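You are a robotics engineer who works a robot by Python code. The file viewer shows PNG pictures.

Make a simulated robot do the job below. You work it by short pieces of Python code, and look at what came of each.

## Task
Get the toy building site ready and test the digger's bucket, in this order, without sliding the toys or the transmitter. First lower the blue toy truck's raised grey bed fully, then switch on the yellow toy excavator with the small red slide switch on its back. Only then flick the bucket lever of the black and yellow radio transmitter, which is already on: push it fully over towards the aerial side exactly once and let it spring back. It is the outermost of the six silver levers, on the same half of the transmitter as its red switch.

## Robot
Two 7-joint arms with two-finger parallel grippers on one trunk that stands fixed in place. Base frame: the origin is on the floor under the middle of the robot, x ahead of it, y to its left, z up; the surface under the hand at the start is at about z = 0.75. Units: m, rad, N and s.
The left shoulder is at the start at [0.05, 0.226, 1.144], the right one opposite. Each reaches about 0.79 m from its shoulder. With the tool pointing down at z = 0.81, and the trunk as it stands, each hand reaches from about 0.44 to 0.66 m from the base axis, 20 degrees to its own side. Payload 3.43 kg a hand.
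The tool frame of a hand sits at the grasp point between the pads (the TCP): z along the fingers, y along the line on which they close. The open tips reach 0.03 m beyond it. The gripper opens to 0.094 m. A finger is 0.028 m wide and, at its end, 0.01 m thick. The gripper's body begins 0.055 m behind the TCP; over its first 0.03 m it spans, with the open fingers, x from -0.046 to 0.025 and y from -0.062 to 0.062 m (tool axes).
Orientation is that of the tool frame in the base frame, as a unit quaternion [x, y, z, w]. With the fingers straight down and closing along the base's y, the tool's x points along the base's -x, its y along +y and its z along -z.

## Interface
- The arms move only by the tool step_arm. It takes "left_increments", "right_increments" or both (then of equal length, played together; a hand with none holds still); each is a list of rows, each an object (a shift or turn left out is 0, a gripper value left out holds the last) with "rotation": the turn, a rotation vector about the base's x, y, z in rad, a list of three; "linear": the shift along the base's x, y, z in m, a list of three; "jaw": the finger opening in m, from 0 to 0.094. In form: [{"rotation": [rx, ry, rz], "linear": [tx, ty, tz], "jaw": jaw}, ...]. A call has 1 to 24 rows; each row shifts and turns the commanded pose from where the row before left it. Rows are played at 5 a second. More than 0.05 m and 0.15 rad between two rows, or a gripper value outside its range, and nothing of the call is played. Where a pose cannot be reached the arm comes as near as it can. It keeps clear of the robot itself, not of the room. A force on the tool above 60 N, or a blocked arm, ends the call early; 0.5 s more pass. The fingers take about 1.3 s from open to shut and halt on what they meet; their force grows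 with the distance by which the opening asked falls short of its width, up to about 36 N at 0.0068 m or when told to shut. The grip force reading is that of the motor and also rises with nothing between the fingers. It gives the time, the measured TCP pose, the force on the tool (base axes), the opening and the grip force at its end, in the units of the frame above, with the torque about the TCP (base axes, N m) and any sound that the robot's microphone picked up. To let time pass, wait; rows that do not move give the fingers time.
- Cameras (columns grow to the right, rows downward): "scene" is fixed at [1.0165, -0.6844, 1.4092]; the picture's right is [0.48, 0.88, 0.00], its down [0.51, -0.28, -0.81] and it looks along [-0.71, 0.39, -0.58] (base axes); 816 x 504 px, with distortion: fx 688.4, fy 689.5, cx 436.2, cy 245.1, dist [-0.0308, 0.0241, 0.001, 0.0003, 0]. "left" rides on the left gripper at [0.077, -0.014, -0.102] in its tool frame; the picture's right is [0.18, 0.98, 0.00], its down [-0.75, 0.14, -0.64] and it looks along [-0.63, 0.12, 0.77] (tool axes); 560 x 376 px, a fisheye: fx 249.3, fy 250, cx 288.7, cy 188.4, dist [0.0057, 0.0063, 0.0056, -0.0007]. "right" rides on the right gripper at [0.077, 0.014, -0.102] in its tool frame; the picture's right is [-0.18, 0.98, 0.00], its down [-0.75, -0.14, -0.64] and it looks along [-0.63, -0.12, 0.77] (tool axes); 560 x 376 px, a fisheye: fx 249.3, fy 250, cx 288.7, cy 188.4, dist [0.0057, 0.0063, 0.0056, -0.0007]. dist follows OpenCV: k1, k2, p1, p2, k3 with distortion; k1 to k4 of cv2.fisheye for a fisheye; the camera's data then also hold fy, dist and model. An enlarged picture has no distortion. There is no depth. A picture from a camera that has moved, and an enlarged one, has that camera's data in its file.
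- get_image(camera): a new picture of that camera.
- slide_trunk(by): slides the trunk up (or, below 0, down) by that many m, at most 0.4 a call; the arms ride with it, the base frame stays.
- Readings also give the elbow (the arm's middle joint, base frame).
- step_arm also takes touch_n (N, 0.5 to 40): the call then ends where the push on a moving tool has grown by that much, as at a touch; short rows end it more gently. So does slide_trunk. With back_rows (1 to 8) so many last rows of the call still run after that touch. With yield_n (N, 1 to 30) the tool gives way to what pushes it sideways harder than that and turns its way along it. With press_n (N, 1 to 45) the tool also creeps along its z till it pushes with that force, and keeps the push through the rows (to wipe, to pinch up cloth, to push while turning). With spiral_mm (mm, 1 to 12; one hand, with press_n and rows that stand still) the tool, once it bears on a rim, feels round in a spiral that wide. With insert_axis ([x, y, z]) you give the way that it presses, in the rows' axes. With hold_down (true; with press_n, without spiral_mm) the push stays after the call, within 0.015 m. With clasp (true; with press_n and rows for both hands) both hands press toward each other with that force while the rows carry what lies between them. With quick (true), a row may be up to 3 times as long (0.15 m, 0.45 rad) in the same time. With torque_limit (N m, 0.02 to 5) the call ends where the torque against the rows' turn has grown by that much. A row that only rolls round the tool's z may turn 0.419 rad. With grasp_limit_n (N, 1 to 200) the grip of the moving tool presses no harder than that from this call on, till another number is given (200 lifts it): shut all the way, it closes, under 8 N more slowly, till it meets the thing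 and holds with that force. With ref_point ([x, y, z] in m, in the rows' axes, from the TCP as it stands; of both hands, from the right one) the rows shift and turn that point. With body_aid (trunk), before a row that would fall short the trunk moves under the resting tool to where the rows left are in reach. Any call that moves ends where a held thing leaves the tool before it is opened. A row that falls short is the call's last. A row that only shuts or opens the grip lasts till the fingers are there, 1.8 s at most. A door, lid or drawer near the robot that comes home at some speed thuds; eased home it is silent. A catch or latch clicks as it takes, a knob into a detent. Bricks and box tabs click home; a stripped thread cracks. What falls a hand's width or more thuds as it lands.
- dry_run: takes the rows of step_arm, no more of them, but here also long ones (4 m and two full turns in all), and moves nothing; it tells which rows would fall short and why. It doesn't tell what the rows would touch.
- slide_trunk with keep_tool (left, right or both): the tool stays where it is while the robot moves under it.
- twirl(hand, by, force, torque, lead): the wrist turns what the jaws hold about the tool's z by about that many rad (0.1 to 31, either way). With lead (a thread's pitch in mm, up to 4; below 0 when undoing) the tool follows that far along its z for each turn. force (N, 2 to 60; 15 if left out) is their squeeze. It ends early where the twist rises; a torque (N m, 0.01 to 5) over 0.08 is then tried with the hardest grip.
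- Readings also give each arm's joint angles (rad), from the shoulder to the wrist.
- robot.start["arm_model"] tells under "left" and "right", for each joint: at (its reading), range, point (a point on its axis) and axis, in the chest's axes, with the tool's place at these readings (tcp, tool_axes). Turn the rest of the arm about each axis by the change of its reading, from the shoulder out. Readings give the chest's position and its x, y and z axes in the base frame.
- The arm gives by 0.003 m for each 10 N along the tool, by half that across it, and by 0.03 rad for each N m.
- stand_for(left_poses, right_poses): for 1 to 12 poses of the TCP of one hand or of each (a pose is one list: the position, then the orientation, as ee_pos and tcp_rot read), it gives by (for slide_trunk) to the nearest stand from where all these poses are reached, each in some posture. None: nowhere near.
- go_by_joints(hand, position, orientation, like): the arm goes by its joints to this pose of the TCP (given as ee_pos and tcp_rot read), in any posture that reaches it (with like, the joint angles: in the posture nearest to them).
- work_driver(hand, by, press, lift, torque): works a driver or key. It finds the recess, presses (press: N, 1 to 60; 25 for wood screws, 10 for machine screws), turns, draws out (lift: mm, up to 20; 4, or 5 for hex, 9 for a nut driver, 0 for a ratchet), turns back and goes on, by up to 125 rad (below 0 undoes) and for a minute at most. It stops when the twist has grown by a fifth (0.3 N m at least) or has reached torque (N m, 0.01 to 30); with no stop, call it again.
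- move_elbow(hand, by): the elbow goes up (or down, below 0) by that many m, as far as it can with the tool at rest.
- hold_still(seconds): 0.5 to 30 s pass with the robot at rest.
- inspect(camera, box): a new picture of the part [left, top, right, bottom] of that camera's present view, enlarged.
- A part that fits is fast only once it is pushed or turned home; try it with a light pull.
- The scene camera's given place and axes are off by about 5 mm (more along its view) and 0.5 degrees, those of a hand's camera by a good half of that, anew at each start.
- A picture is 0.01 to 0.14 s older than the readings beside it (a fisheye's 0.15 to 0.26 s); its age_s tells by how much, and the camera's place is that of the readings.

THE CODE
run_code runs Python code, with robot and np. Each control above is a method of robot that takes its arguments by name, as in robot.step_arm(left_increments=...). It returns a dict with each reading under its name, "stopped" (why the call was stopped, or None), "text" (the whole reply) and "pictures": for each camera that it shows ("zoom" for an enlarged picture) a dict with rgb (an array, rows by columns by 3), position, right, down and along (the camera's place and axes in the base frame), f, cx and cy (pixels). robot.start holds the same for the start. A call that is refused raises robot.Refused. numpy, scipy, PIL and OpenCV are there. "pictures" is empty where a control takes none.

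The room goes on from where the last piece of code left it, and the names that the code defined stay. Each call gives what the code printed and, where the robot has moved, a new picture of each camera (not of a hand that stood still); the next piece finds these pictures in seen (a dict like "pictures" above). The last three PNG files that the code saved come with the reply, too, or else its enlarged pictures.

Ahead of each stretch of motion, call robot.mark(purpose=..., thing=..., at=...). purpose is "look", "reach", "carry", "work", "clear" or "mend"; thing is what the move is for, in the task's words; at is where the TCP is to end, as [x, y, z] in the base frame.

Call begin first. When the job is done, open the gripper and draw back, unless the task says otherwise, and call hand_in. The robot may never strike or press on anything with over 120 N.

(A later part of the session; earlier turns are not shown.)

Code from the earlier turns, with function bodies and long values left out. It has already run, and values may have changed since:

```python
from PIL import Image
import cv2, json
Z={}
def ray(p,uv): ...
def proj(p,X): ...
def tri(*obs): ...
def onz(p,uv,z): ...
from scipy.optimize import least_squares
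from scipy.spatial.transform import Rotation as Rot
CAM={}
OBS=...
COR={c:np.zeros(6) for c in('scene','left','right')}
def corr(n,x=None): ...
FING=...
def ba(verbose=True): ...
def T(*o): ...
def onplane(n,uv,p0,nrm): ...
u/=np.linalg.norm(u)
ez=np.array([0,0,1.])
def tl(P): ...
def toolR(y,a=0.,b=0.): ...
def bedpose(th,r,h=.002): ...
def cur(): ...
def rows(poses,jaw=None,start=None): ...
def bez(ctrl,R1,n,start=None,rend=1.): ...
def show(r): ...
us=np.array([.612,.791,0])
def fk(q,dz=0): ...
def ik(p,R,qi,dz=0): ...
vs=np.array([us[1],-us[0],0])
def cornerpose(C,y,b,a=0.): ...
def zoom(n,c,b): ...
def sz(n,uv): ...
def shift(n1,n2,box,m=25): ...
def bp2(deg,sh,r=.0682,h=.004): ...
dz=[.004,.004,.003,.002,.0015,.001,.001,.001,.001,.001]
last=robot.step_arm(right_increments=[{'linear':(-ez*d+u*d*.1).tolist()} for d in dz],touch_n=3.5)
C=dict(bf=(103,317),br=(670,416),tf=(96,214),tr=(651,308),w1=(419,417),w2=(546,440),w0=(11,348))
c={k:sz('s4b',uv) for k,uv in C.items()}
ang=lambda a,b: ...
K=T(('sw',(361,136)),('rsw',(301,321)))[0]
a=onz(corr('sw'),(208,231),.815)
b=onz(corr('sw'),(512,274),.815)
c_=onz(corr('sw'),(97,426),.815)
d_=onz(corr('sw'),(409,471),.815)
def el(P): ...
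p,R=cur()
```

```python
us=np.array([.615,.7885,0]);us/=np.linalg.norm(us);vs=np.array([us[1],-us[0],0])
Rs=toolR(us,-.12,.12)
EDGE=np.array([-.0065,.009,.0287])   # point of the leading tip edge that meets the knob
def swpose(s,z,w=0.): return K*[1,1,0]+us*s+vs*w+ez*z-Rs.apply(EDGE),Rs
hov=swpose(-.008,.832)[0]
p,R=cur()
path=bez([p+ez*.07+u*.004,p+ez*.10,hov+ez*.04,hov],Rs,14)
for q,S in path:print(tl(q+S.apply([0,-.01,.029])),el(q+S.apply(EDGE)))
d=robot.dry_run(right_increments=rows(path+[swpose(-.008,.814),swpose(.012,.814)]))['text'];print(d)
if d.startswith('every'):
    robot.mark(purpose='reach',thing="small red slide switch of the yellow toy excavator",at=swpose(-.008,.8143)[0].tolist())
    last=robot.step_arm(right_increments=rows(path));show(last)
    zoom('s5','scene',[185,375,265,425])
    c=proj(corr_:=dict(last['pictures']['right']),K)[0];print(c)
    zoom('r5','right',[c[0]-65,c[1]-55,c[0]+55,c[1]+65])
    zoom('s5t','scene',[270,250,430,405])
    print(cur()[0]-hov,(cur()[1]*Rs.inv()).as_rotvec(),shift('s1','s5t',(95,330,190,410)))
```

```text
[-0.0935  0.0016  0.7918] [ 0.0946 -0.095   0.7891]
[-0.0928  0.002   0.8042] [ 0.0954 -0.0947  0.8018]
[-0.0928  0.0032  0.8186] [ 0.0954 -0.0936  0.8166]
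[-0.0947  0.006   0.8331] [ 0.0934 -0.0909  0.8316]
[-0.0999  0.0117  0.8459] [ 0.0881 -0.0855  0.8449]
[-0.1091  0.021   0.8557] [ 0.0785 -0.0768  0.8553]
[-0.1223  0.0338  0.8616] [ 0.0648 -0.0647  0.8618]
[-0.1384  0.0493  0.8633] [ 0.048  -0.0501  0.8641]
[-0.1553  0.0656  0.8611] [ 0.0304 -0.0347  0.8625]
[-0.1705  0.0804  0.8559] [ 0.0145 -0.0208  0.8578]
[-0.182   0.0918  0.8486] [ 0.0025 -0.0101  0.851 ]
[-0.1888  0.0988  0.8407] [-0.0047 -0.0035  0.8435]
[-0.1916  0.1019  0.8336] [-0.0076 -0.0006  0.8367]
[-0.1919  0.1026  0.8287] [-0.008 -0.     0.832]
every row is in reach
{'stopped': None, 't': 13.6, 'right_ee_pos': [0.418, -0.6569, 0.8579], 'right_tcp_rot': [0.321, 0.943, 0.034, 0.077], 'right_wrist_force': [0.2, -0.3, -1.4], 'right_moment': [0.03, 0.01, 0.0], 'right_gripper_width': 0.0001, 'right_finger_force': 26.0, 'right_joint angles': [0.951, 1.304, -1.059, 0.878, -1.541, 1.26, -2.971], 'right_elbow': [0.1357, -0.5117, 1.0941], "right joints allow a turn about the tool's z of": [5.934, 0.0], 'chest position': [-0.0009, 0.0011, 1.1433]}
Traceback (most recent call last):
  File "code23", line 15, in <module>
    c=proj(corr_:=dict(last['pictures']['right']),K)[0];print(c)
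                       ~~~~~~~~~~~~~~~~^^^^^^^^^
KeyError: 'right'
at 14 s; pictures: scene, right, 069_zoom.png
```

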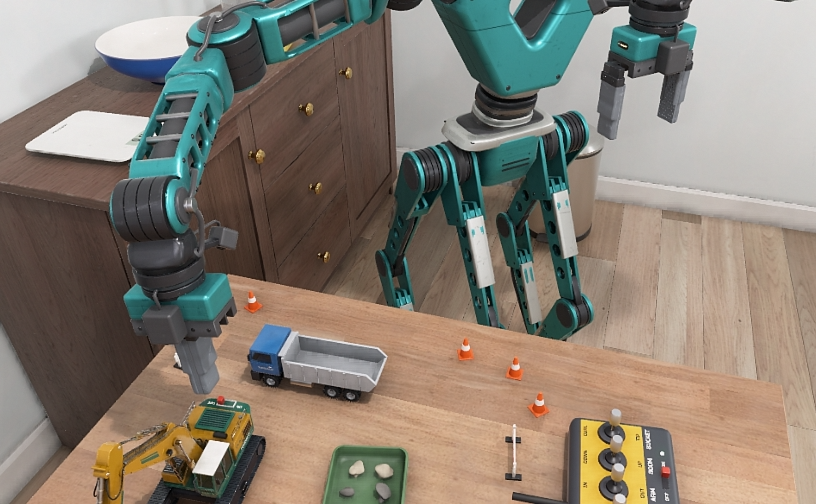

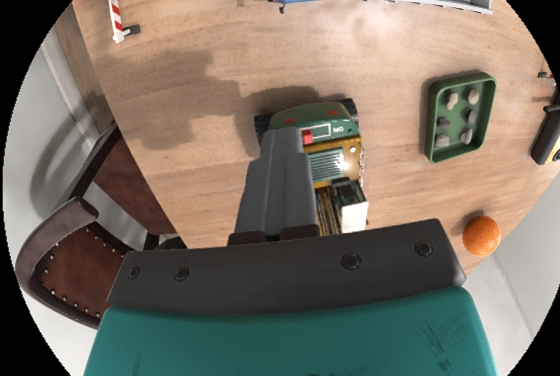

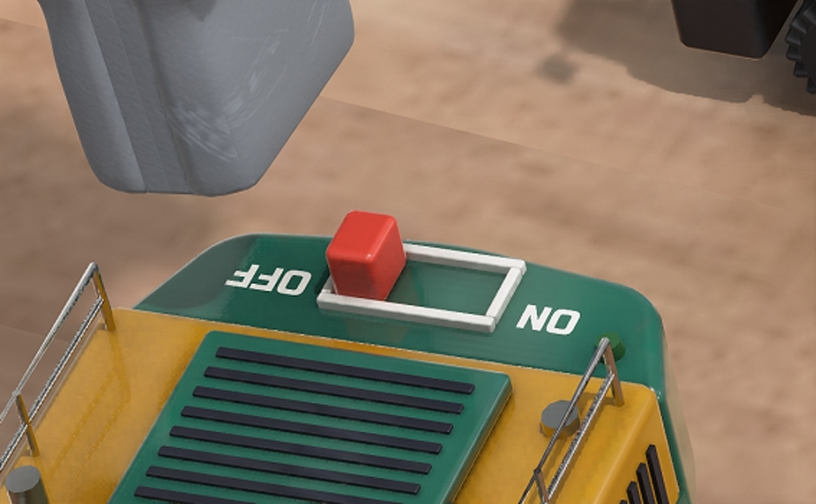

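```python
zoom('r5','right',[255,90,365,190])
zoom('s5t','scene',[270,250,430,405])
print(cur()[0]-hov,(cur()[1]*Rs.inv()).as_rotvec(),shift('s1','s5t',(95,330,190,410)))
p,R=cur()
def overlay(n,pts,fn):
    im=Z[n]['rgb'].copy()
    for P in pts:
        x,y=proj(corr(n),P)[0];cv2.drawMarker(im,(int(round(x)),int(round(y))),(0,255,255),cv2.MARKER_CROSS,9,1)
    Image.fromarray(im).save(fn)
tips=[p+R.apply([.0137*a,b,.0284]) for a in(1,-1) for b in(-.01,0,.01)]
fr=[onz(corr('sw'),uv,.813) for uv in((318,197),(494,221),(526,161))]
overlay('r5',tips+[K]+fr,'o1.png');overlay('s5',tips+[K]+fr,'o2.png');Image.fromarray(Z['s5t']['rgb']).save('o3.png')
print([proj(corr('r5'),P) for P in [K]+fr])
```

```text
[ 0.0012  0.0017 -0.0005] [-0.0064  0.0002 -0.0016] (-5, -1, 0.7878715991973877)
[array([[259.7499, 307.6652]]), array([[222.6356, 311.3981]]), array([[371.0295, 278.4611]]), array([[368.0868, 223.2102]])]
at 14 s; pictures: o1.png, o2.png, o3.png
```

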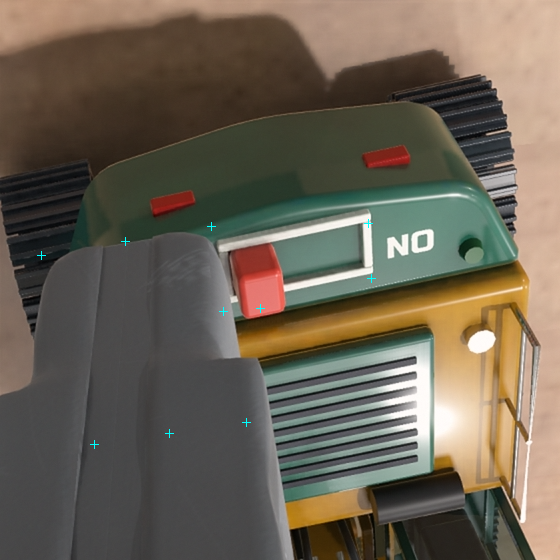

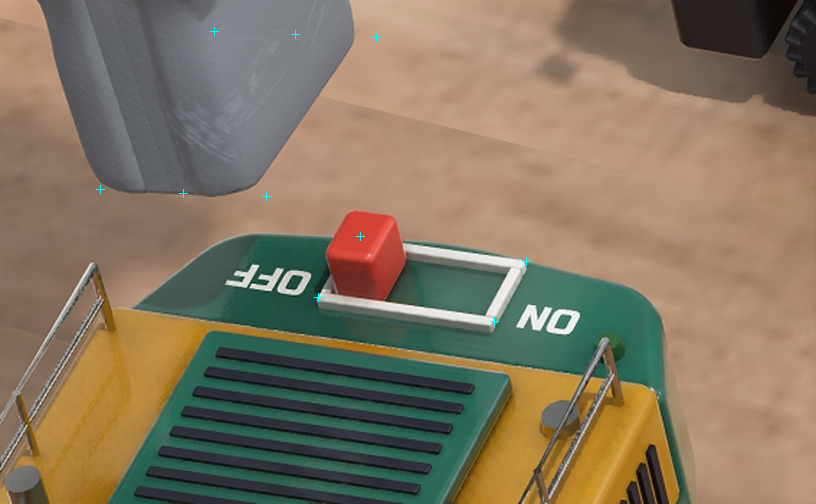

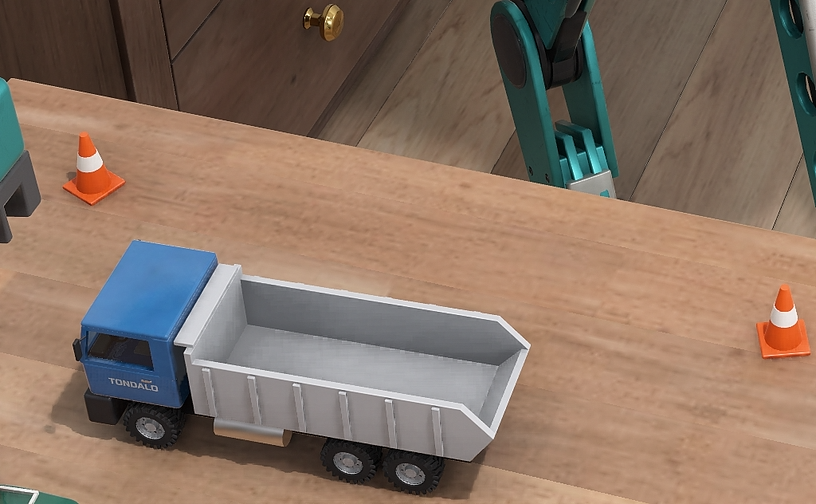

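```python
OBS['K']=[('sw',(361,136)),('rsw',(301,321)),('r5',(263,297))]
OBS['fb']=[('sw',(494,221)),('r5',(372,268))]
OBS['fc']=[('sw',(526,161)),('rsw',(394,315)),('r5',(369,211))]
OBS['cap']=[('sw',(560,314)),('r5',(481,341))]
SEAM=[('r5',p,R,1,(128,243)),('s5',p,R,-1,(174,194))]
def ba(verbose=True,focus=None):
    names=list(OBS)
    X0=np.array([tri(*[(corr(n),uv) for n,uv in OBS[k]])[0] for k in names])
    sig={'scene':np.r_[.003,.003,.005,[.005]*3],'left':np.r_[.002,.002,.004,[.003]*3],'right':np.r_[.002,.002,.004,[.003]*3]}
    cs=list(sig)
    def f(x):
        r=[x[6*i:6*i+6]/sig[c] for i,c in enumerate(cs)]
        w,g,L=x[18:21]
        r.append((x[18:21]-[.0138,.048,.0295])/[.0005,.001,.001])
        X=x[21:].reshape(-1,3)
        P={}
        def cam(n):
            if n not in P:
                i=cs.index(CAM[n]);P[n]=corr(n,x[6*i:6*i+6])
            return P[n]
        for k,Xk in zip(names,X):
            for n,uv in OBS[k]:
                s_=np.hypot(1.2,Z[n]['f']*.0003/np.linalg.norm(Xk-Z[n]['position']))
                r.append((proj(cam(n),Xk)[0]-uv)/s_)
        for n,p0,s_,uv in FING:
            r.append((proj(cam(n),p0+[s_[0]*w,s_[1]*g,-L])[0]-uv)/(2.5 if n[0]=='s' else 4))
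        for n,p_,R_,sx,uv in SEAM:
            r.append((proj(cam(n),p_+R_.apply([sx*w,0,L]))[0]-uv)/2.5)
        zc=np.array([X[names.index(k)][2] for k in('c0','c1','c2','c3')])
        r.append((zc-zc.mean())/.0003)
        return np.concatenate(r)
    s=least_squares(f,np.r_[np.zeros(18),.0138,.048,.0295,X0.ravel()],x_scale=.001,loss='soft_l1',f_scale=2)
    for i,c in enumerate(cs): COR[c]=s.x[6*i:6*i+6]
    X=dict(zip(names,s.x[21:].reshape(-1,3)))
    if verbose:
        print(COR,s.x[18:21]);w,g,L=s.x[18:21]
        for k in names: print(k,X[k],[np.round(proj(corr(n),X[k])[0]-uv,1).tolist() for n,uv in OBS[k]])
        print([np.round(proj(corr(n),p_+R_.apply([sx*w,0,L]))[0]-uv,1).tolist() for n,p_,R_,sx,uv in SEAM])
    return X
X=ba()
K=X['K'];print(el(X['fb']),el(X['fc']),el(p+R.apply(EDGE)))
print('rail top',el(T(('sw',(95,165)),('rsw',(160,338)))[0]),'ON',el(T(('sw',(564,223)),('r5',(423,241)))[0]))
```

```text
{'scene': array([ 0.0006, -0.0002,  0.0052, -0.0003, -0.0096, -0.0061]), 'left': array([-0.0018, -0.0001, -0.009 ,  0.0009, -0.0028, -0.0014]), 'right': array([ 0.0022, -0.0012,  0.0064, -0.0015, -0.0038, -0.0012])} [0.0136 0.048  0.028 ]
c1 [ 0.449  -0.336   0.7822] [[0.2, -0.3], [0.1, 0.8], [-0.1, -0.4]]
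c2 [ 0.5093 -0.297   0.7822] [[0.7, -0.0], [-0.7, -0.3], [-0.0, -0.1]]
c3 [ 0.5726 -0.3041  0.7823] [[0.1, -0.1], [-0.9, -0.6], [0.6, 0.4]]
c0 [ 0.2198 -0.5581  0.7822] [[-0.7, -0.5], [0.5, 0.1]]
aer [ 0.672  -0.4088  0.7767] [[-0.1, 0.2], [0.5, 0.0], [-0.2, -0.1]]
yc [ 0.6308 -0.2893  0.7864] [[1.0, -0.2], [-0.6, -0.1], [-0.4, -0.5]]
cab_rn [ 0.3945 -0.5689  0.8138] [[0.6, 0.2], [-0.7, -0.0]]
cab_ff [ 0.3372 -0.5639  0.8146] [[0.3, 0.6], [-1.4, 2.3], [0.0, -3.1]]
bed_rf [ 0.4457 -0.4382  0.7936] [[-0.6, 0.5], [-0.6, 2.6], [0.1, -1.8]]
bed_rn [ 0.4819 -0.47    0.7931] [[0.1, -0.1], [-2.0, 0.5], [-0.5, 1.9], [0.8, -1.5]]
lip_ff [ 0.3976 -0.4963  0.8769] [[-2.8, -0.2], [2.0, 0.6], [0.1, -0.5]]
K [ 0.4365 -0.6475  0.8192] [[0.7, -0.1], [0.2, -0.7], [-0.3, 1.3]]
fb [ 0.4494 -0.6372  0.8126] [[0.1, -0.0], [-0.0, 0.0]]
fc [ 0.4425 -0.6318  0.8128] [[-0.5, -0.7], [1.1, -1.4], [0.2, 2.0]]
cap [ 0.4693 -0.6345  0.8162] [[0.3, -0.0], [-0.2, 0.2]]
[[-1.6, -1.6], [0.7, 0.3]]
[0.0161 0.0039 0.8126] [ 0.0161 -0.0049  0.8128] [-0.0066  0.0011  0.8314]
rail top [-0.0243  0.0133  0.8247] ON [0.0235 0.002  0.8117]
at 14 s; pictures: none, as the robot has not moved
```

```python
d=-ez*.017-us*.0008-vs*.0008
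last=robot.step_arm(right_increments=[{'linear':(d*f).tolist()} for f in(.27,.27,.23,.15,.08)],touch_n=3);show(last)
p,R=cur();print(el(p+R.apply(EDGE)))
zoom('s6','scene',[185,375,265,425])
zoom('r6','right',[255,90,365,190])
print(shift('s5','s6',(500,290,660,440)))
```

```text
{'stopped': None, 't': 14.9, 'right_ee_pos': [0.4155, -0.6595, 0.8412], 'right_tcp_rot': [0.321, 0.943, 0.034, 0.077], 'right_wrist_force': [0.6, -0.3, 0.1], 'right_moment': [0.0, -0.02, 0.0], 'right_gripper_width': 0.0001, 'right_finger_force': 26.1, 'right_joint angles': [0.918, 1.285, -1.065, 0.85, -1.524, 1.222, -2.988], 'right_elbow': [0.1366, -0.5122, 1.0876], "right joints allow a turn about the tool's z of": [5.934, 0.0], 'chest position': [-0.0009, 0.0011, 1.1433]}
[-0.0102  0.0007  0.8147]
(0, 0, 0.992322564125061)
at 15 s; pictures: scene, right, 074_zoom.png, 075_zoom.png
```

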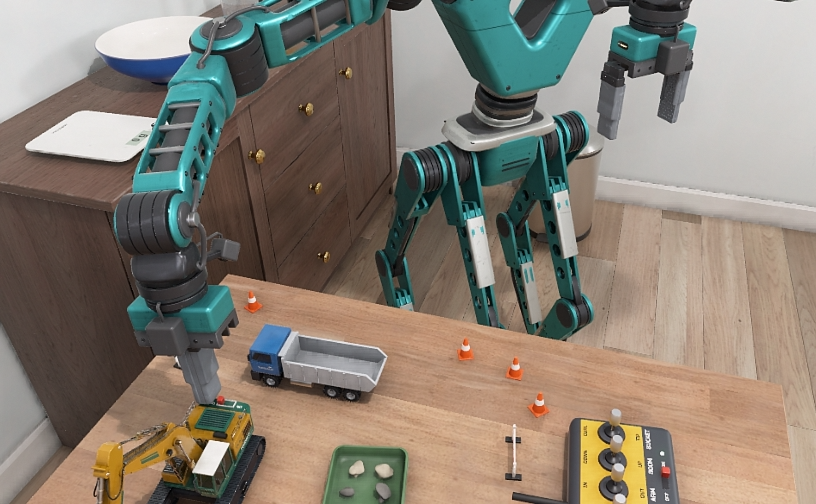

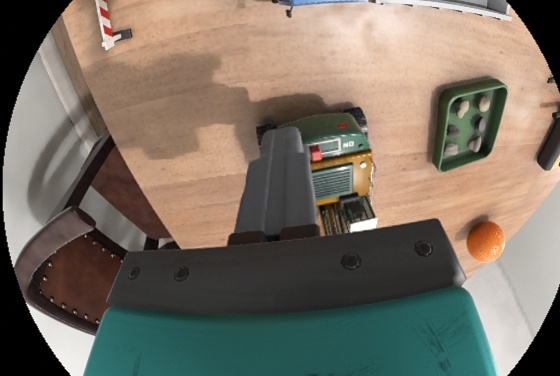

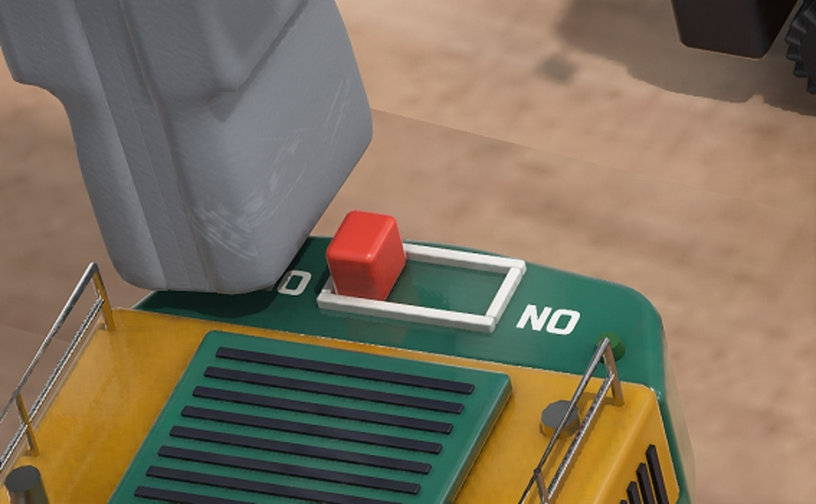

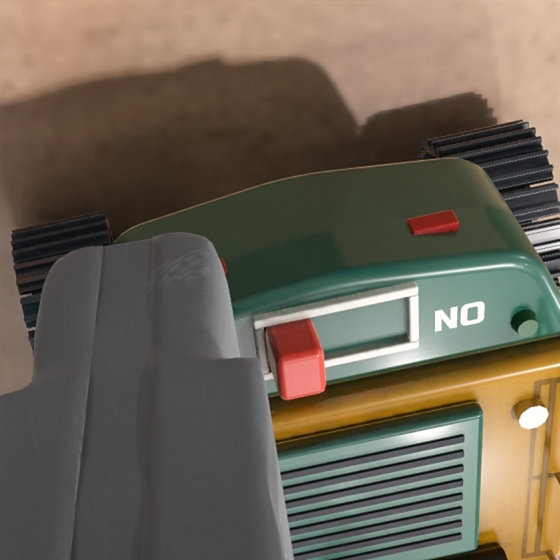

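```python
robot.mark(purpose='work',thing="small red slide switch of the yellow toy excavator",at=(p+us*.0185).tolist())
last=robot.step_arm(right_increments=[{'linear':(us*d-ez*d*.02).tolist()} for d in(.003,.003,.002,.002,.002,.0015)],touch_n=6);show(last);print(last['text'][-200:])
p,R=cur();print(el(p+R.apply(EDGE)))
zoom('s7','scene',[185,375,265,425])
zoom('r7','right',[255,90,365,190])
print(shift('s5','s7',(560,330,660,470)),shift('s5','s7',(0,400,200,500)))
```

```text
{'stopped': None, 't': 16.3, 'right_ee_pos': [0.424, -0.6471, 0.8402], 'right_tcp_rot': [0.321, 0.943, 0.034, 0.077], 'right_wrist_force': [-1.6, 0.1, -0.2], 'right_moment': [-0.02, 0.06, 0.01], 'right_gripper_width': 0.0001, 'right_finger_force': 25.4, 'right_joint angles': [0.927, 1.276, -1.066, 0.878, -1.545, 1.223, -2.946], 'right_elbow': [0.1398, -0.5123, 1.0892], "right joints allow a turn about the tool's z of": [5.934, 0.0], 'chest position': [-0.001, 0.0012, 1.1433]}
about the tool's z of: [5.934, 0.0]
trunk travel left (down, up): [-0.171, 0.095]
chest position: [-0.001, 0.0012, 1.1433]
chest axes: [[1.0, 0.0, 0.0001], [0.0, 1.0, -0.0001], [-0.0001, 0.0001, 1.0]]
[ 0.0048 -0.0002  0.8137]
(32, 30, 0.6899107694625854) (38, -3, 0.8585177063941956)
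at 16 s; pictures: scene, right, 078_zoom.png, 079_zoom.png
```

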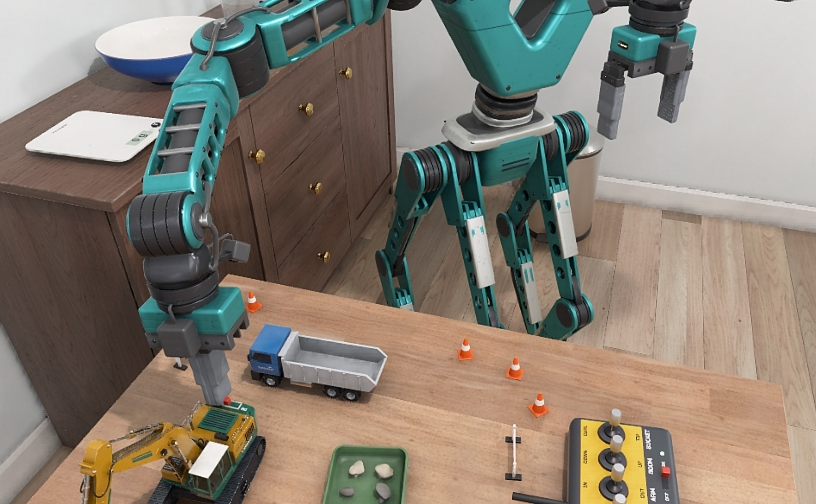

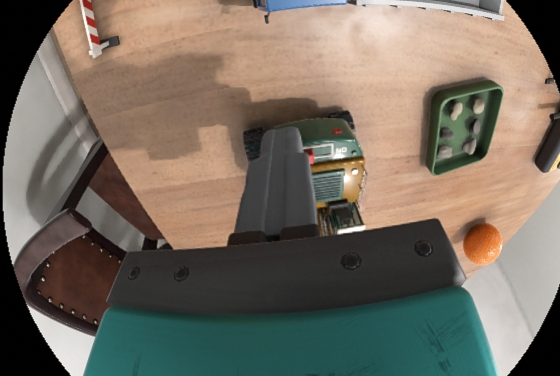

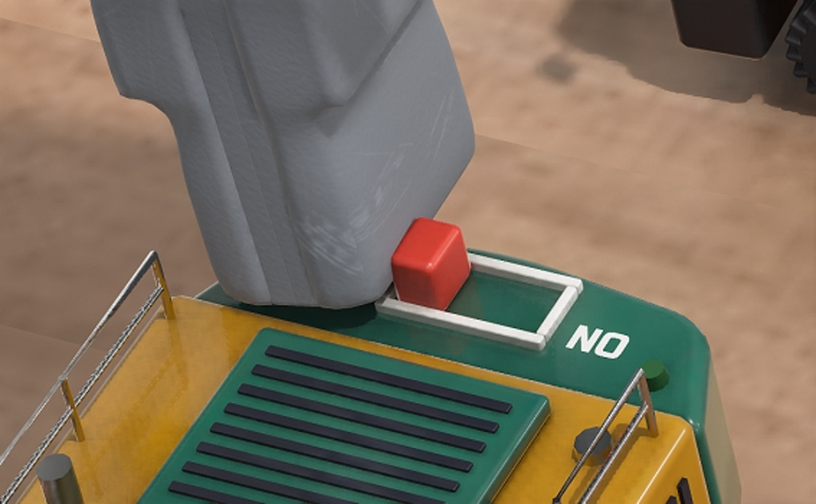

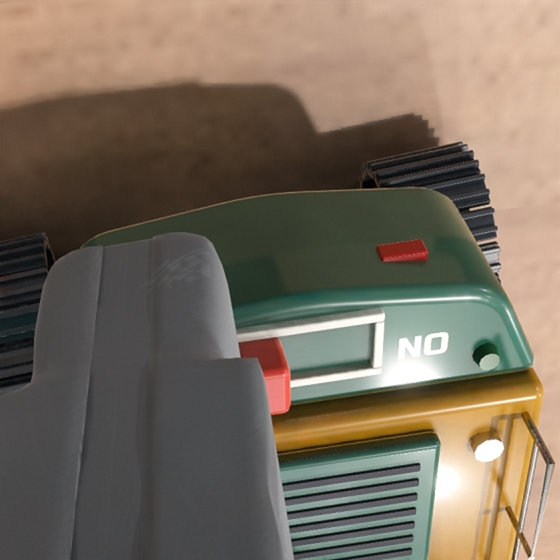

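```python
zoom('exc2','scene',[80,380,280,504])
print('track rear',shift('exc','exc2',(715,215,765,320)),'track mid',shift('exc','exc2',(640,380,720,480)),'other',shift('exc','exc2',(270,440,340,500)))
Image.fromarray(np.vstack([Z['exc']['rgb'],Z['exc2']['rgb']])).save('cmp.png')
for k,uv in dict(fa=(376,303),fb=(544,339),fc=(582,280)).items():print(k,el(onz(corr('s7'),uv,.8127)))
print(el(onz(corr('s7'),(427,242),.8192)),el(T(('s7',(544,339)),('r7',(383,367)))[0]),el(T(('s7',(582,280)),('r7',(385,311)))[0]))
for a,b,z in(((210,331),(262,328),.8165),((511,374),(550,396),.8165),((23,478),(55,466),.828),((95,265),(154,253),.8247)):
    print(el(onz(corr('s5'),a,z)),el(onz(corr('s7'),b,z)))
```

```text
track rear (0, 0, 0.9458115696907043) track mid (0, 0, 0.9429700374603271) other (0, 0, 0.9692073464393616)
fa [0.0021 0.0036 0.8127]
fb [0.0227 0.0053 0.8127]
fc [ 0.0235 -0.0034  0.8127]
[ 0.0076 -0.0005  0.8192] [0.0234 0.0055 0.813 ] [ 0.024  -0.0033  0.813 ]
[-0.0122  0.0135  0.8165] [-0.0067  0.0121  0.8165]
[0.0231 0.0136 0.8165] [0.0285 0.0158 0.8165]
[-0.0163  0.0447  0.828 ] [-0.0137  0.0427  0.828 ]
[-0.0241  0.0133  0.8247] [-0.0184  0.0105  0.8247]
at 16 s; pictures: cmp.png
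```

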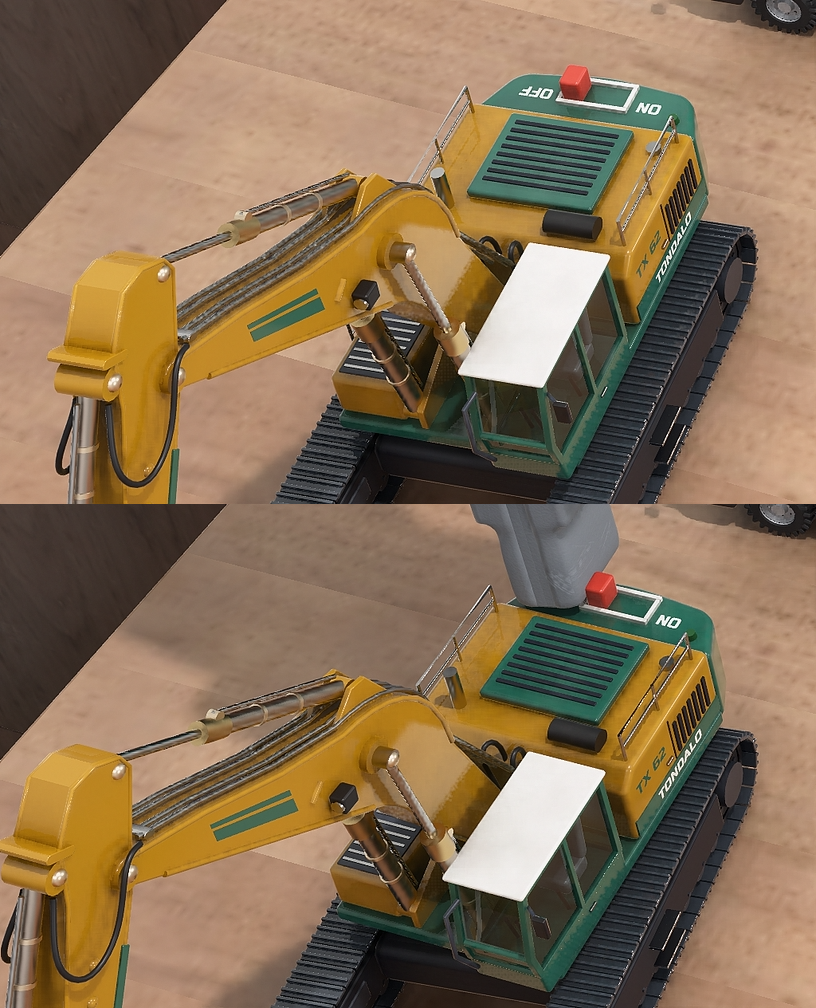

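```python
last=robot.hold_still(seconds=2.0);show(last)
F=np.array(last['right_mean force']);print(F@us,F@vs,F[2])
zoom('s7b','scene',[185,375,265,425])
print(shift('s7','s7b',(560,320,680,470)),shift('s7','s7b',(395,215,470,300)))
zoom('s7c','scene',[212,392,246,413])
zoom('r7c','right',[292,130,342,175])
```

```text
{'stopped': None, 't': 18.3, 'right_ee_pos': [0.4242, -0.6474, 0.8402], 'right_tcp_rot': [0.321, 0.944, 0.033, 0.076], 'right_wrist_force': [-1.2, 0.1, -0.4], 'right_mean force': [-0.64, 0.1, 0.3], 'right_moment': [0.02, 0.01, 0.0], 'right_gripper_width': 0.0001, 'right_finger_force': 26.0, 'right_joint angles': [0.927, 1.276, -1.066, 0.878, -1.543, 1.223, -2.95], 'right_elbow': [0.1398, -0.5123, 1.0892], 'chest position': [-0.0009, 0.0011, 1.1433]}
-0.3147567279969672 -0.56615210163051 0.3
(5, 3, 0.9289180040359497) (6, 2, 0.9819284677505493)
at 18 s; pictures: scene, 083_zoom.png, 084_zoom.png, 085_zoom.png
```

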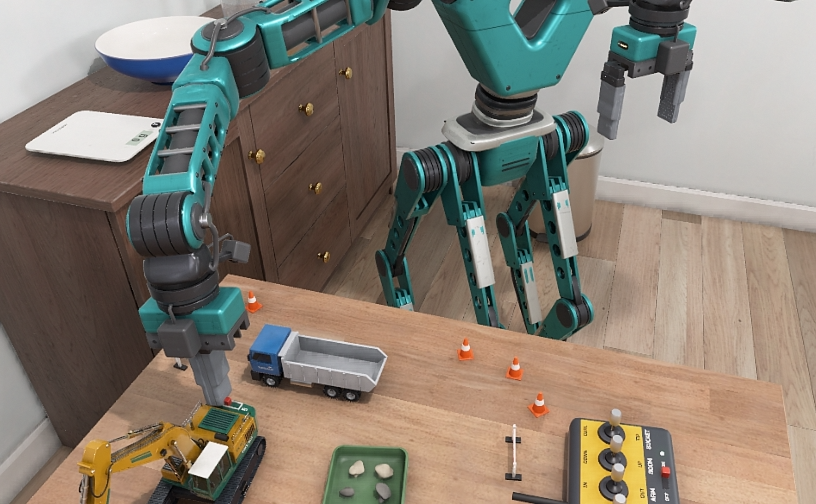

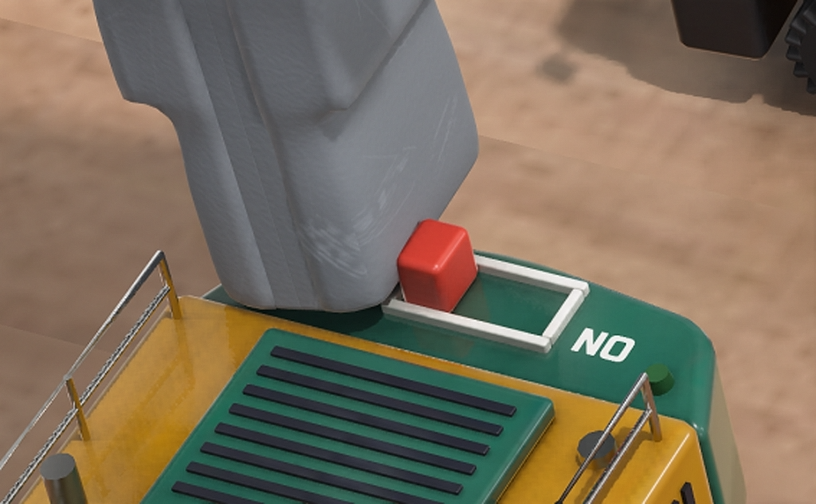

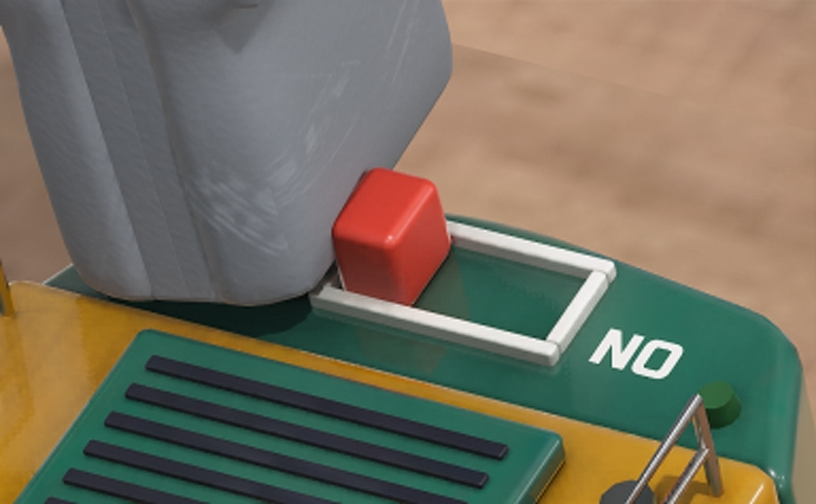

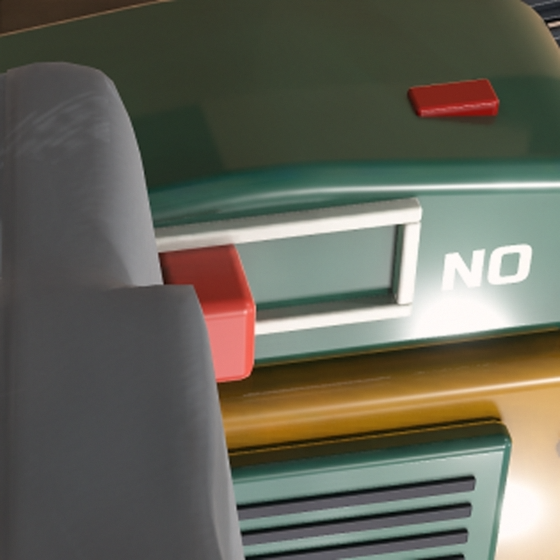

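```python
for uv in((518,255),(495,218),(462,187),(400,186)):print('green edge',el(onz(corr('r5'),uv,.811)))
print('yellow corner',el(T(('sw',(657,289)),('r5',(525,275)))[0]), el(onz(corr('sw'),(115,209),.8155)))
for uv in((533,365),(480,292)):print('now green edge',el(onz(corr('r7'),uv,.811)))
Rp=toolR(us,.3,.09);CT=np.array([-.007,0,.0287])
def pinch(s,z,w=0.): return K*[1,1,0]+us*s+vs*w+ez*z-Rp.apply(CT),Rp
p,R=cur();c0=p+R.apply(CT);print(el(c0))
E=lambda s,w,z:K*[1,1,0]+us*s+vs*w+ez*z
cp=bez([c0-us*.004+ez*.02,E(-.002,0,.848),E(.022,0,.846),E(.022,0,.828)],Rp,10,start=(c0,R))
w_=(Rp*R.inv()).as_rotvec()
fr_=[0,.03,.12,.28,.48,.68,.84,.95,1,1]
path=[(c-(Rot.from_rotvec(w_*f)*R).apply(CT),Rot.from_rotvec(w_*f)*R) for (c,_),f in zip(cp,fr_)]
rw=rows(path)
for i,d in enumerate(rw): d['jaw']=0. if i<2 else .054
for (c,_) in cp:print(el(c))
print(robot.dry_run(right_increments=rw+rows([pinch(.022,.81)],start=path[-1]))['text'])
```

```text
green edge [0.0371 0.0083 0.811 ]
green edge [0.0337 0.0014 0.811 ]
green edge [ 0.029  -0.0046  0.811 ]
green edge [ 0.0207 -0.0068  0.811 ]
yellow corner [0.0377 0.0103 0.813 ] [-0.0246  0.0116  0.8155]
now green edge [0.0444 0.0122 0.811 ]
now green edge [ 0.0369 -0.0017  0.811 ]
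[-0.0043  0.0007  0.8127]
[-0.0049  0.0007  0.8166]
[-0.0053  0.0006  0.8228]
[-0.0043  0.0005  0.8297]
[-0.0013  0.0004  0.836 ]
[0.0038 0.0002 0.8402]
[0.01   0.0001 0.8415]
[0.0158 0.     0.8398]
[0.0198 0.     0.8359]
[0.0217 0.     0.8313]
[ 0.022 -0.     0.828]
every row is in reach
at 18 s; pictures: scene
```

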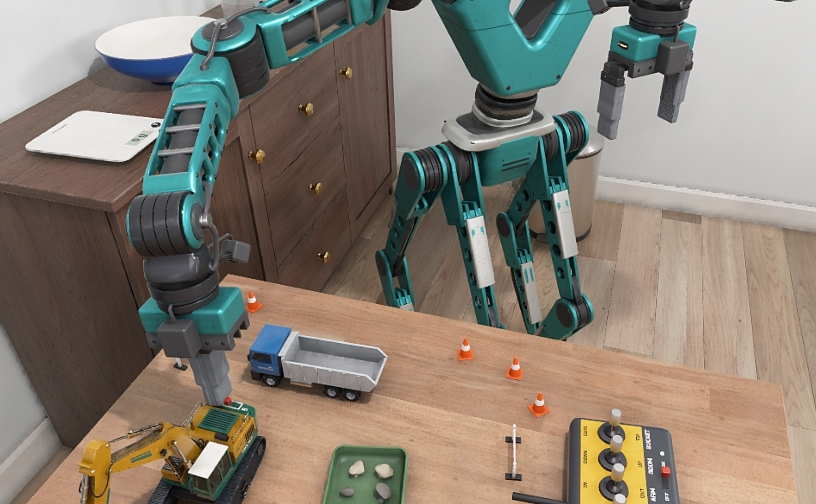

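```python
for i,d in enumerate(rw): d['jaw']=0. if i<3 else .054
robot.mark(purpose='mend',thing="small red slide switch of the yellow toy excavator",at=pinch(.022,.81)[0].tolist())
last=robot.step_arm(right_increments=rw);show(last)
p,R=cur();print(el(p+R.apply(CT)),(R*Rp.inv()).as_rotvec())
def tipinfo():
    p,R=cur();g=last['right_gripper_width']/2+.0005
    for sy in(-1,1):print(sy,'outer',el(p+R.apply([-.0137,sy*g,.0283])),'inner',el(p+R.apply([.0137,sy*g,.0283])))
tipinfo()
zoom('s8','scene',[190,372,280,428])
zoom('r8','right',[225,90,365,200])
```

```text
{'stopped': None, 't': 20.8, 'right_ee_pos': [0.4474, -0.618, 0.8566], 'right_tcp_rot': [0.325, 0.933, -0.152, -0.002], 'right_wrist_force': [-0.4, 0.4, -0.1], 'right_moment': [0.0, -0.03, 0.02], 'right_gripper_width': 0.0537, 'right_finger_force': 0.1, 'right_joint angles': [1.103, 1.122, -1.196, 0.967, -2.009, 1.475, -2.616], 'right_elbow': [0.184, -0.4895, 1.084], "right joints allow a turn about the tool's z of": [5.76, -0.349], 'chest position': [-0.001, 0.0011, 1.1433]}
[0.0218 0.0001 0.8299] [ 0.0042 -0.01    0.0068]
-1 outer [-0.0043  0.0061  0.8387] inner [-0.0044 -0.0211  0.8361]
1 outer [0.0482 0.0073 0.8231] inner [ 0.048  -0.02    0.8205]
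at 21 s; pictures: scene, right, 090_zoom.png, 091_zoom.png
```

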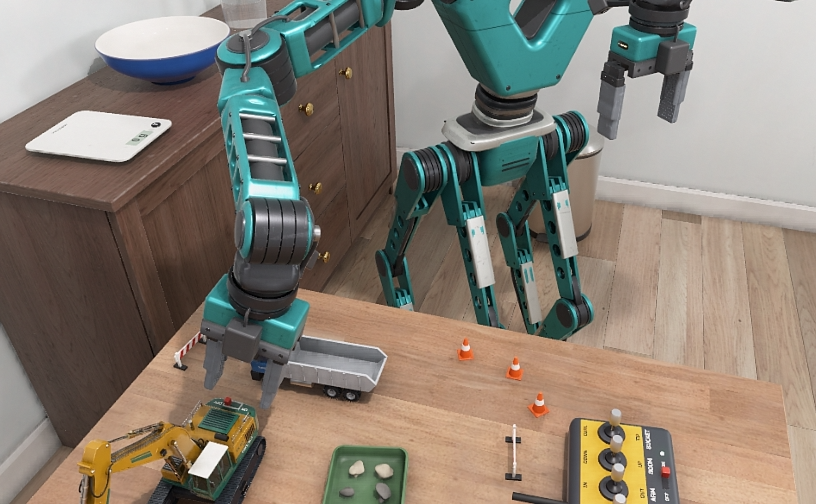

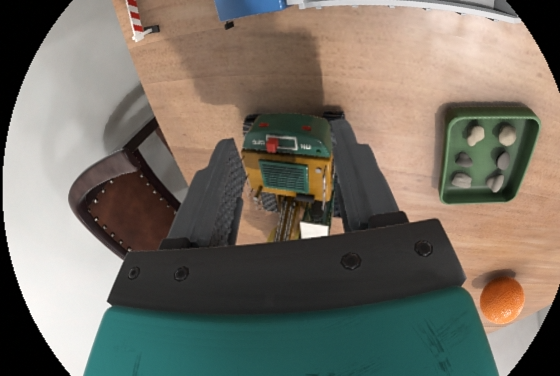

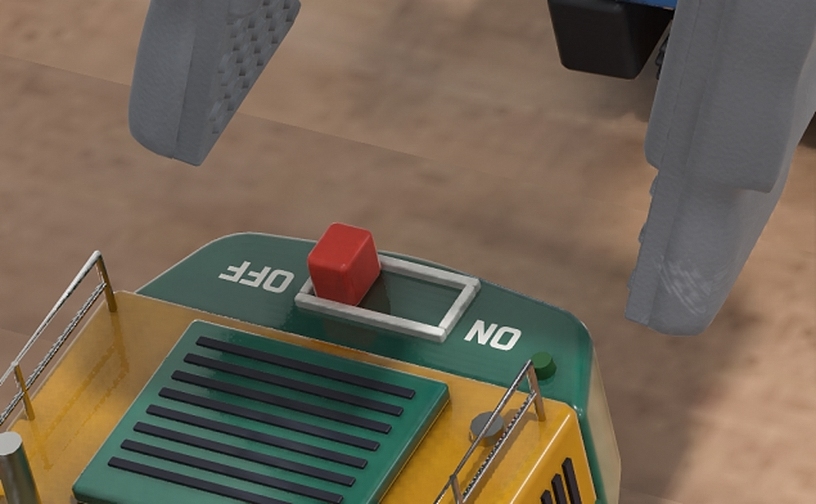

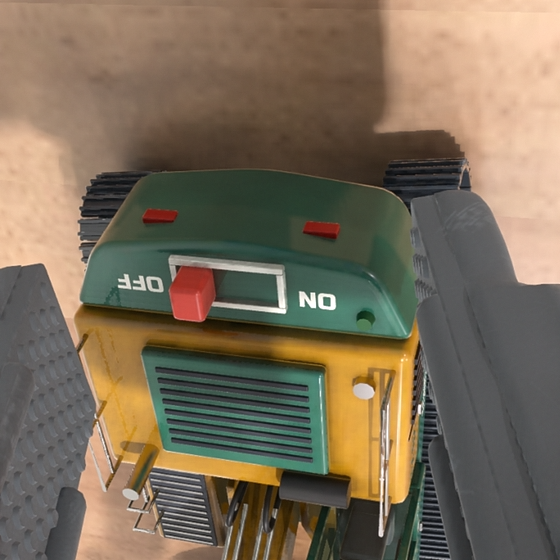

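```python
for k,a,b in(('knob',(339,246),(190,298)),('fb',(444,332),(285,310)),('fc',(480,281),(285,263)),('ycorner',(574,405),(417,338)),('railtopOFF',(98,254),(70,362)),('railtopON',(530,362),(387,399))):
    P,e=T(('s8',a),('r8',b));print(k,el(P),e)
g=last['right_gripper_width']/2+.0005
for sy,uv in((-1,(199,166)),(1,(624,318))):print(uv,proj(corr('s8'),p+R.apply([-.0137,sy*g,.0283])))
for sy,uv in((-1,(43,264)),(1,(411,200))):print(uv,proj(corr('r8'),p+R.apply([.0137,sy*g,.0283])))
```

```text
knob [ 0.0078 -0.0009  0.8182] [0.0001 0.0001]
fb [0.0231 0.0057 0.8129] [0.0004 0.0004]
fc [ 0.0242 -0.0035  0.812 ] [0. 0.]
ycorner [0.0443 0.0132 0.8117] [0.001 0.001]
railtopOFF [-0.018   0.0099  0.8236] [0.0002 0.0002]
railtopON [0.0413 0.0168 0.8234] [0.0003 0.0003]
(199, 166) [[193.5978 162.4728]]
(624, 318) [[615.6436 311.6612]]
(43, 264) [[ 42.9629 263.4365]]
(411, 200) [[407.1785 200.3713]]
at 21 s; pictures: none, as the robot has not moved
```

```python
d=-ez*.019+vs*.0005
last=robot.step_arm(right_increments=[{'linear':(d*f).tolist()} for f in(.25,.25,.25,.17,.08)],touch_n=3);show(last)
tipinfo()
zoom('s9','scene',[190,372,280,428])
zoom('r9','right',[225,90,365,200])
print(shift('s8','s9',(100,330,440,500)))
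```

```text
{'stopped': None, 't': 22.3, 'right_ee_pos': [0.4468, -0.6203, 0.8355], 'right_tcp_rot': [0.326, 0.933, -0.153, -0.002], 'right_wrist_force': [1.1, -0.3, 0.1], 'right_moment': [0.05, -0.02, -0.01], 'right_gripper_width': 0.0537, 'right_finger_force': 0.1, 'right_joint angles': [1.072, 1.101, -1.203, 0.929, -2.005, 1.428, -2.618], 'right_elbow': [0.1905, -0.4882, 1.078], "right joints allow a turn about the tool's z of": [5.76, -0.349], 'chest position': [-0.0009, 0.0011, 1.1433]}
-1 outer [-0.0065  0.007   0.8177] inner [-0.0066 -0.0202  0.8151]
1 outer [0.0459 0.0083 0.802 ] inner [ 0.0458 -0.0189  0.7994]
(0, 0, 0.9299390316009521)
at 22 s; pictures: scene, right, 094_zoom.png, 095_zoom.png
```

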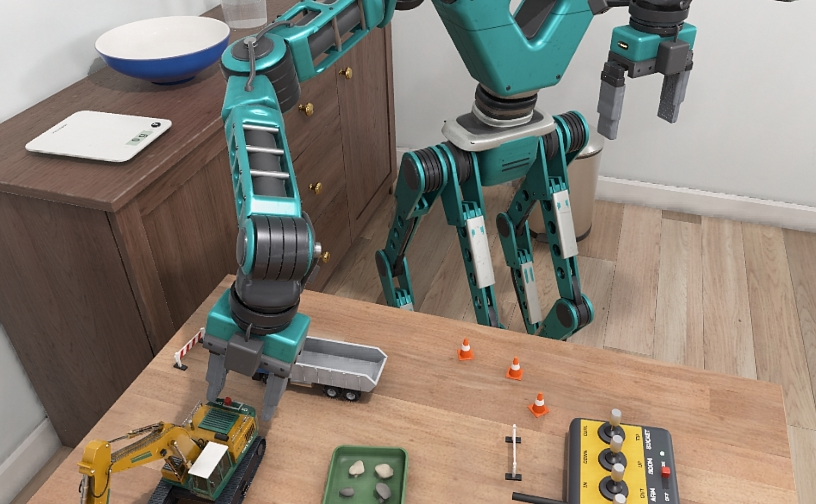

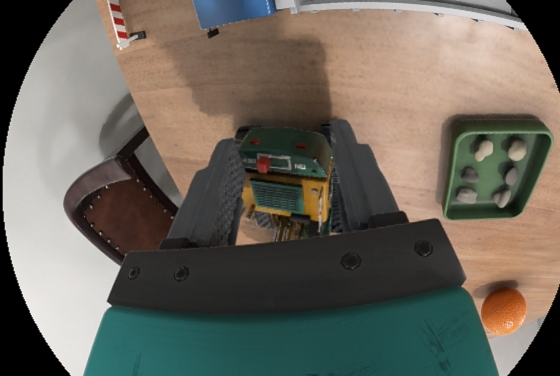

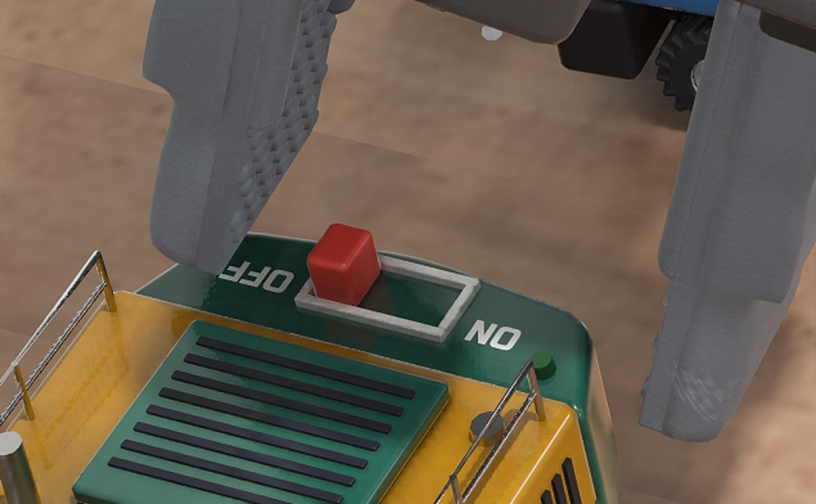

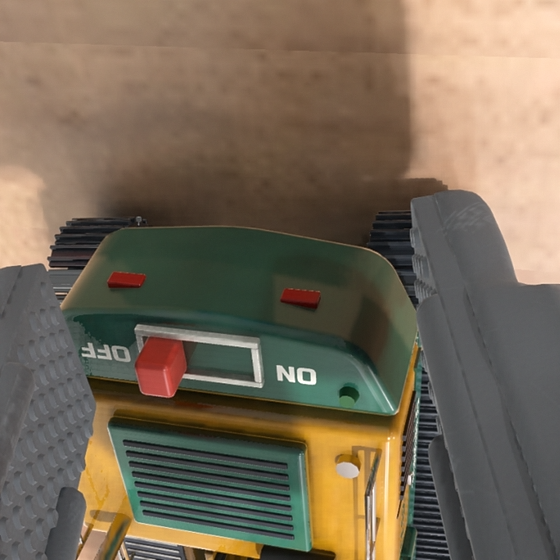

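```python
p,R=cur()
d=us*.0012+ez*.0008
robot.mark(purpose='work',thing="small red slide switch of the yellow toy excavator",at=(p+d).tolist())
last=robot.step_arm(right_increments=[{'linear':(d*f).tolist(),'jaw':j} for f,j in((.5,.0498),(.5,.0458),(0,.0418),(0,.038))],grasp_limit_n=5);show(last)
tipinfo()
zoom('s10','scene',[190,372,280,428])
zoom('r10','right',[225,90,365,200])
zoom('exc3','scene',[80,380,280,504])
print('track mid',shift('exc','exc3',(640,380,720,480)),'other',shift('exc','exc3',(270,440,340,500)),'boom',shift('exc','exc3',(45,250,180,400)))
```

```text
{'stopped': None, 't': 23.6, 'right_ee_pos': [0.4485, -0.6171, 0.8356], 'right_tcp_rot': [0.325, 0.933, -0.152, -0.004], 'right_wrist_force': [-0.9, 0.2, 0.3], 'right_mean force': [0.09, 0.58, 0.05], 'right_moment': [0.02, -0.02, 0.0], 'right_gripper_width': 0.0382, 'right_finger_force': 0.3, 'right_joint angles': [1.075, 1.096, -1.203, 0.925, -2.005, 1.436, -2.621], 'right_elbow': [0.1901, -0.4872, 1.0778], "right joints allow a turn about the tool's z of": [5.76, -0.349], 'chest position': [-0.0008, 0.0011, 1.1433]}
-1 outer [0.0045 0.0065 0.8155] inner [ 0.0044 -0.0208  0.813 ]
1 outer [0.0421 0.0074 0.8042] inner [ 0.0419 -0.0199  0.8017]
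track mid (-1, 1, 0.940422534942627) other (9, -15, 0.9022343754768372) boom (-45, -6, 0.5399851202964783)
at 24 s; pictures: scene, right, 098_zoom.png, 099_zoom.png, 100_zoom.png
```

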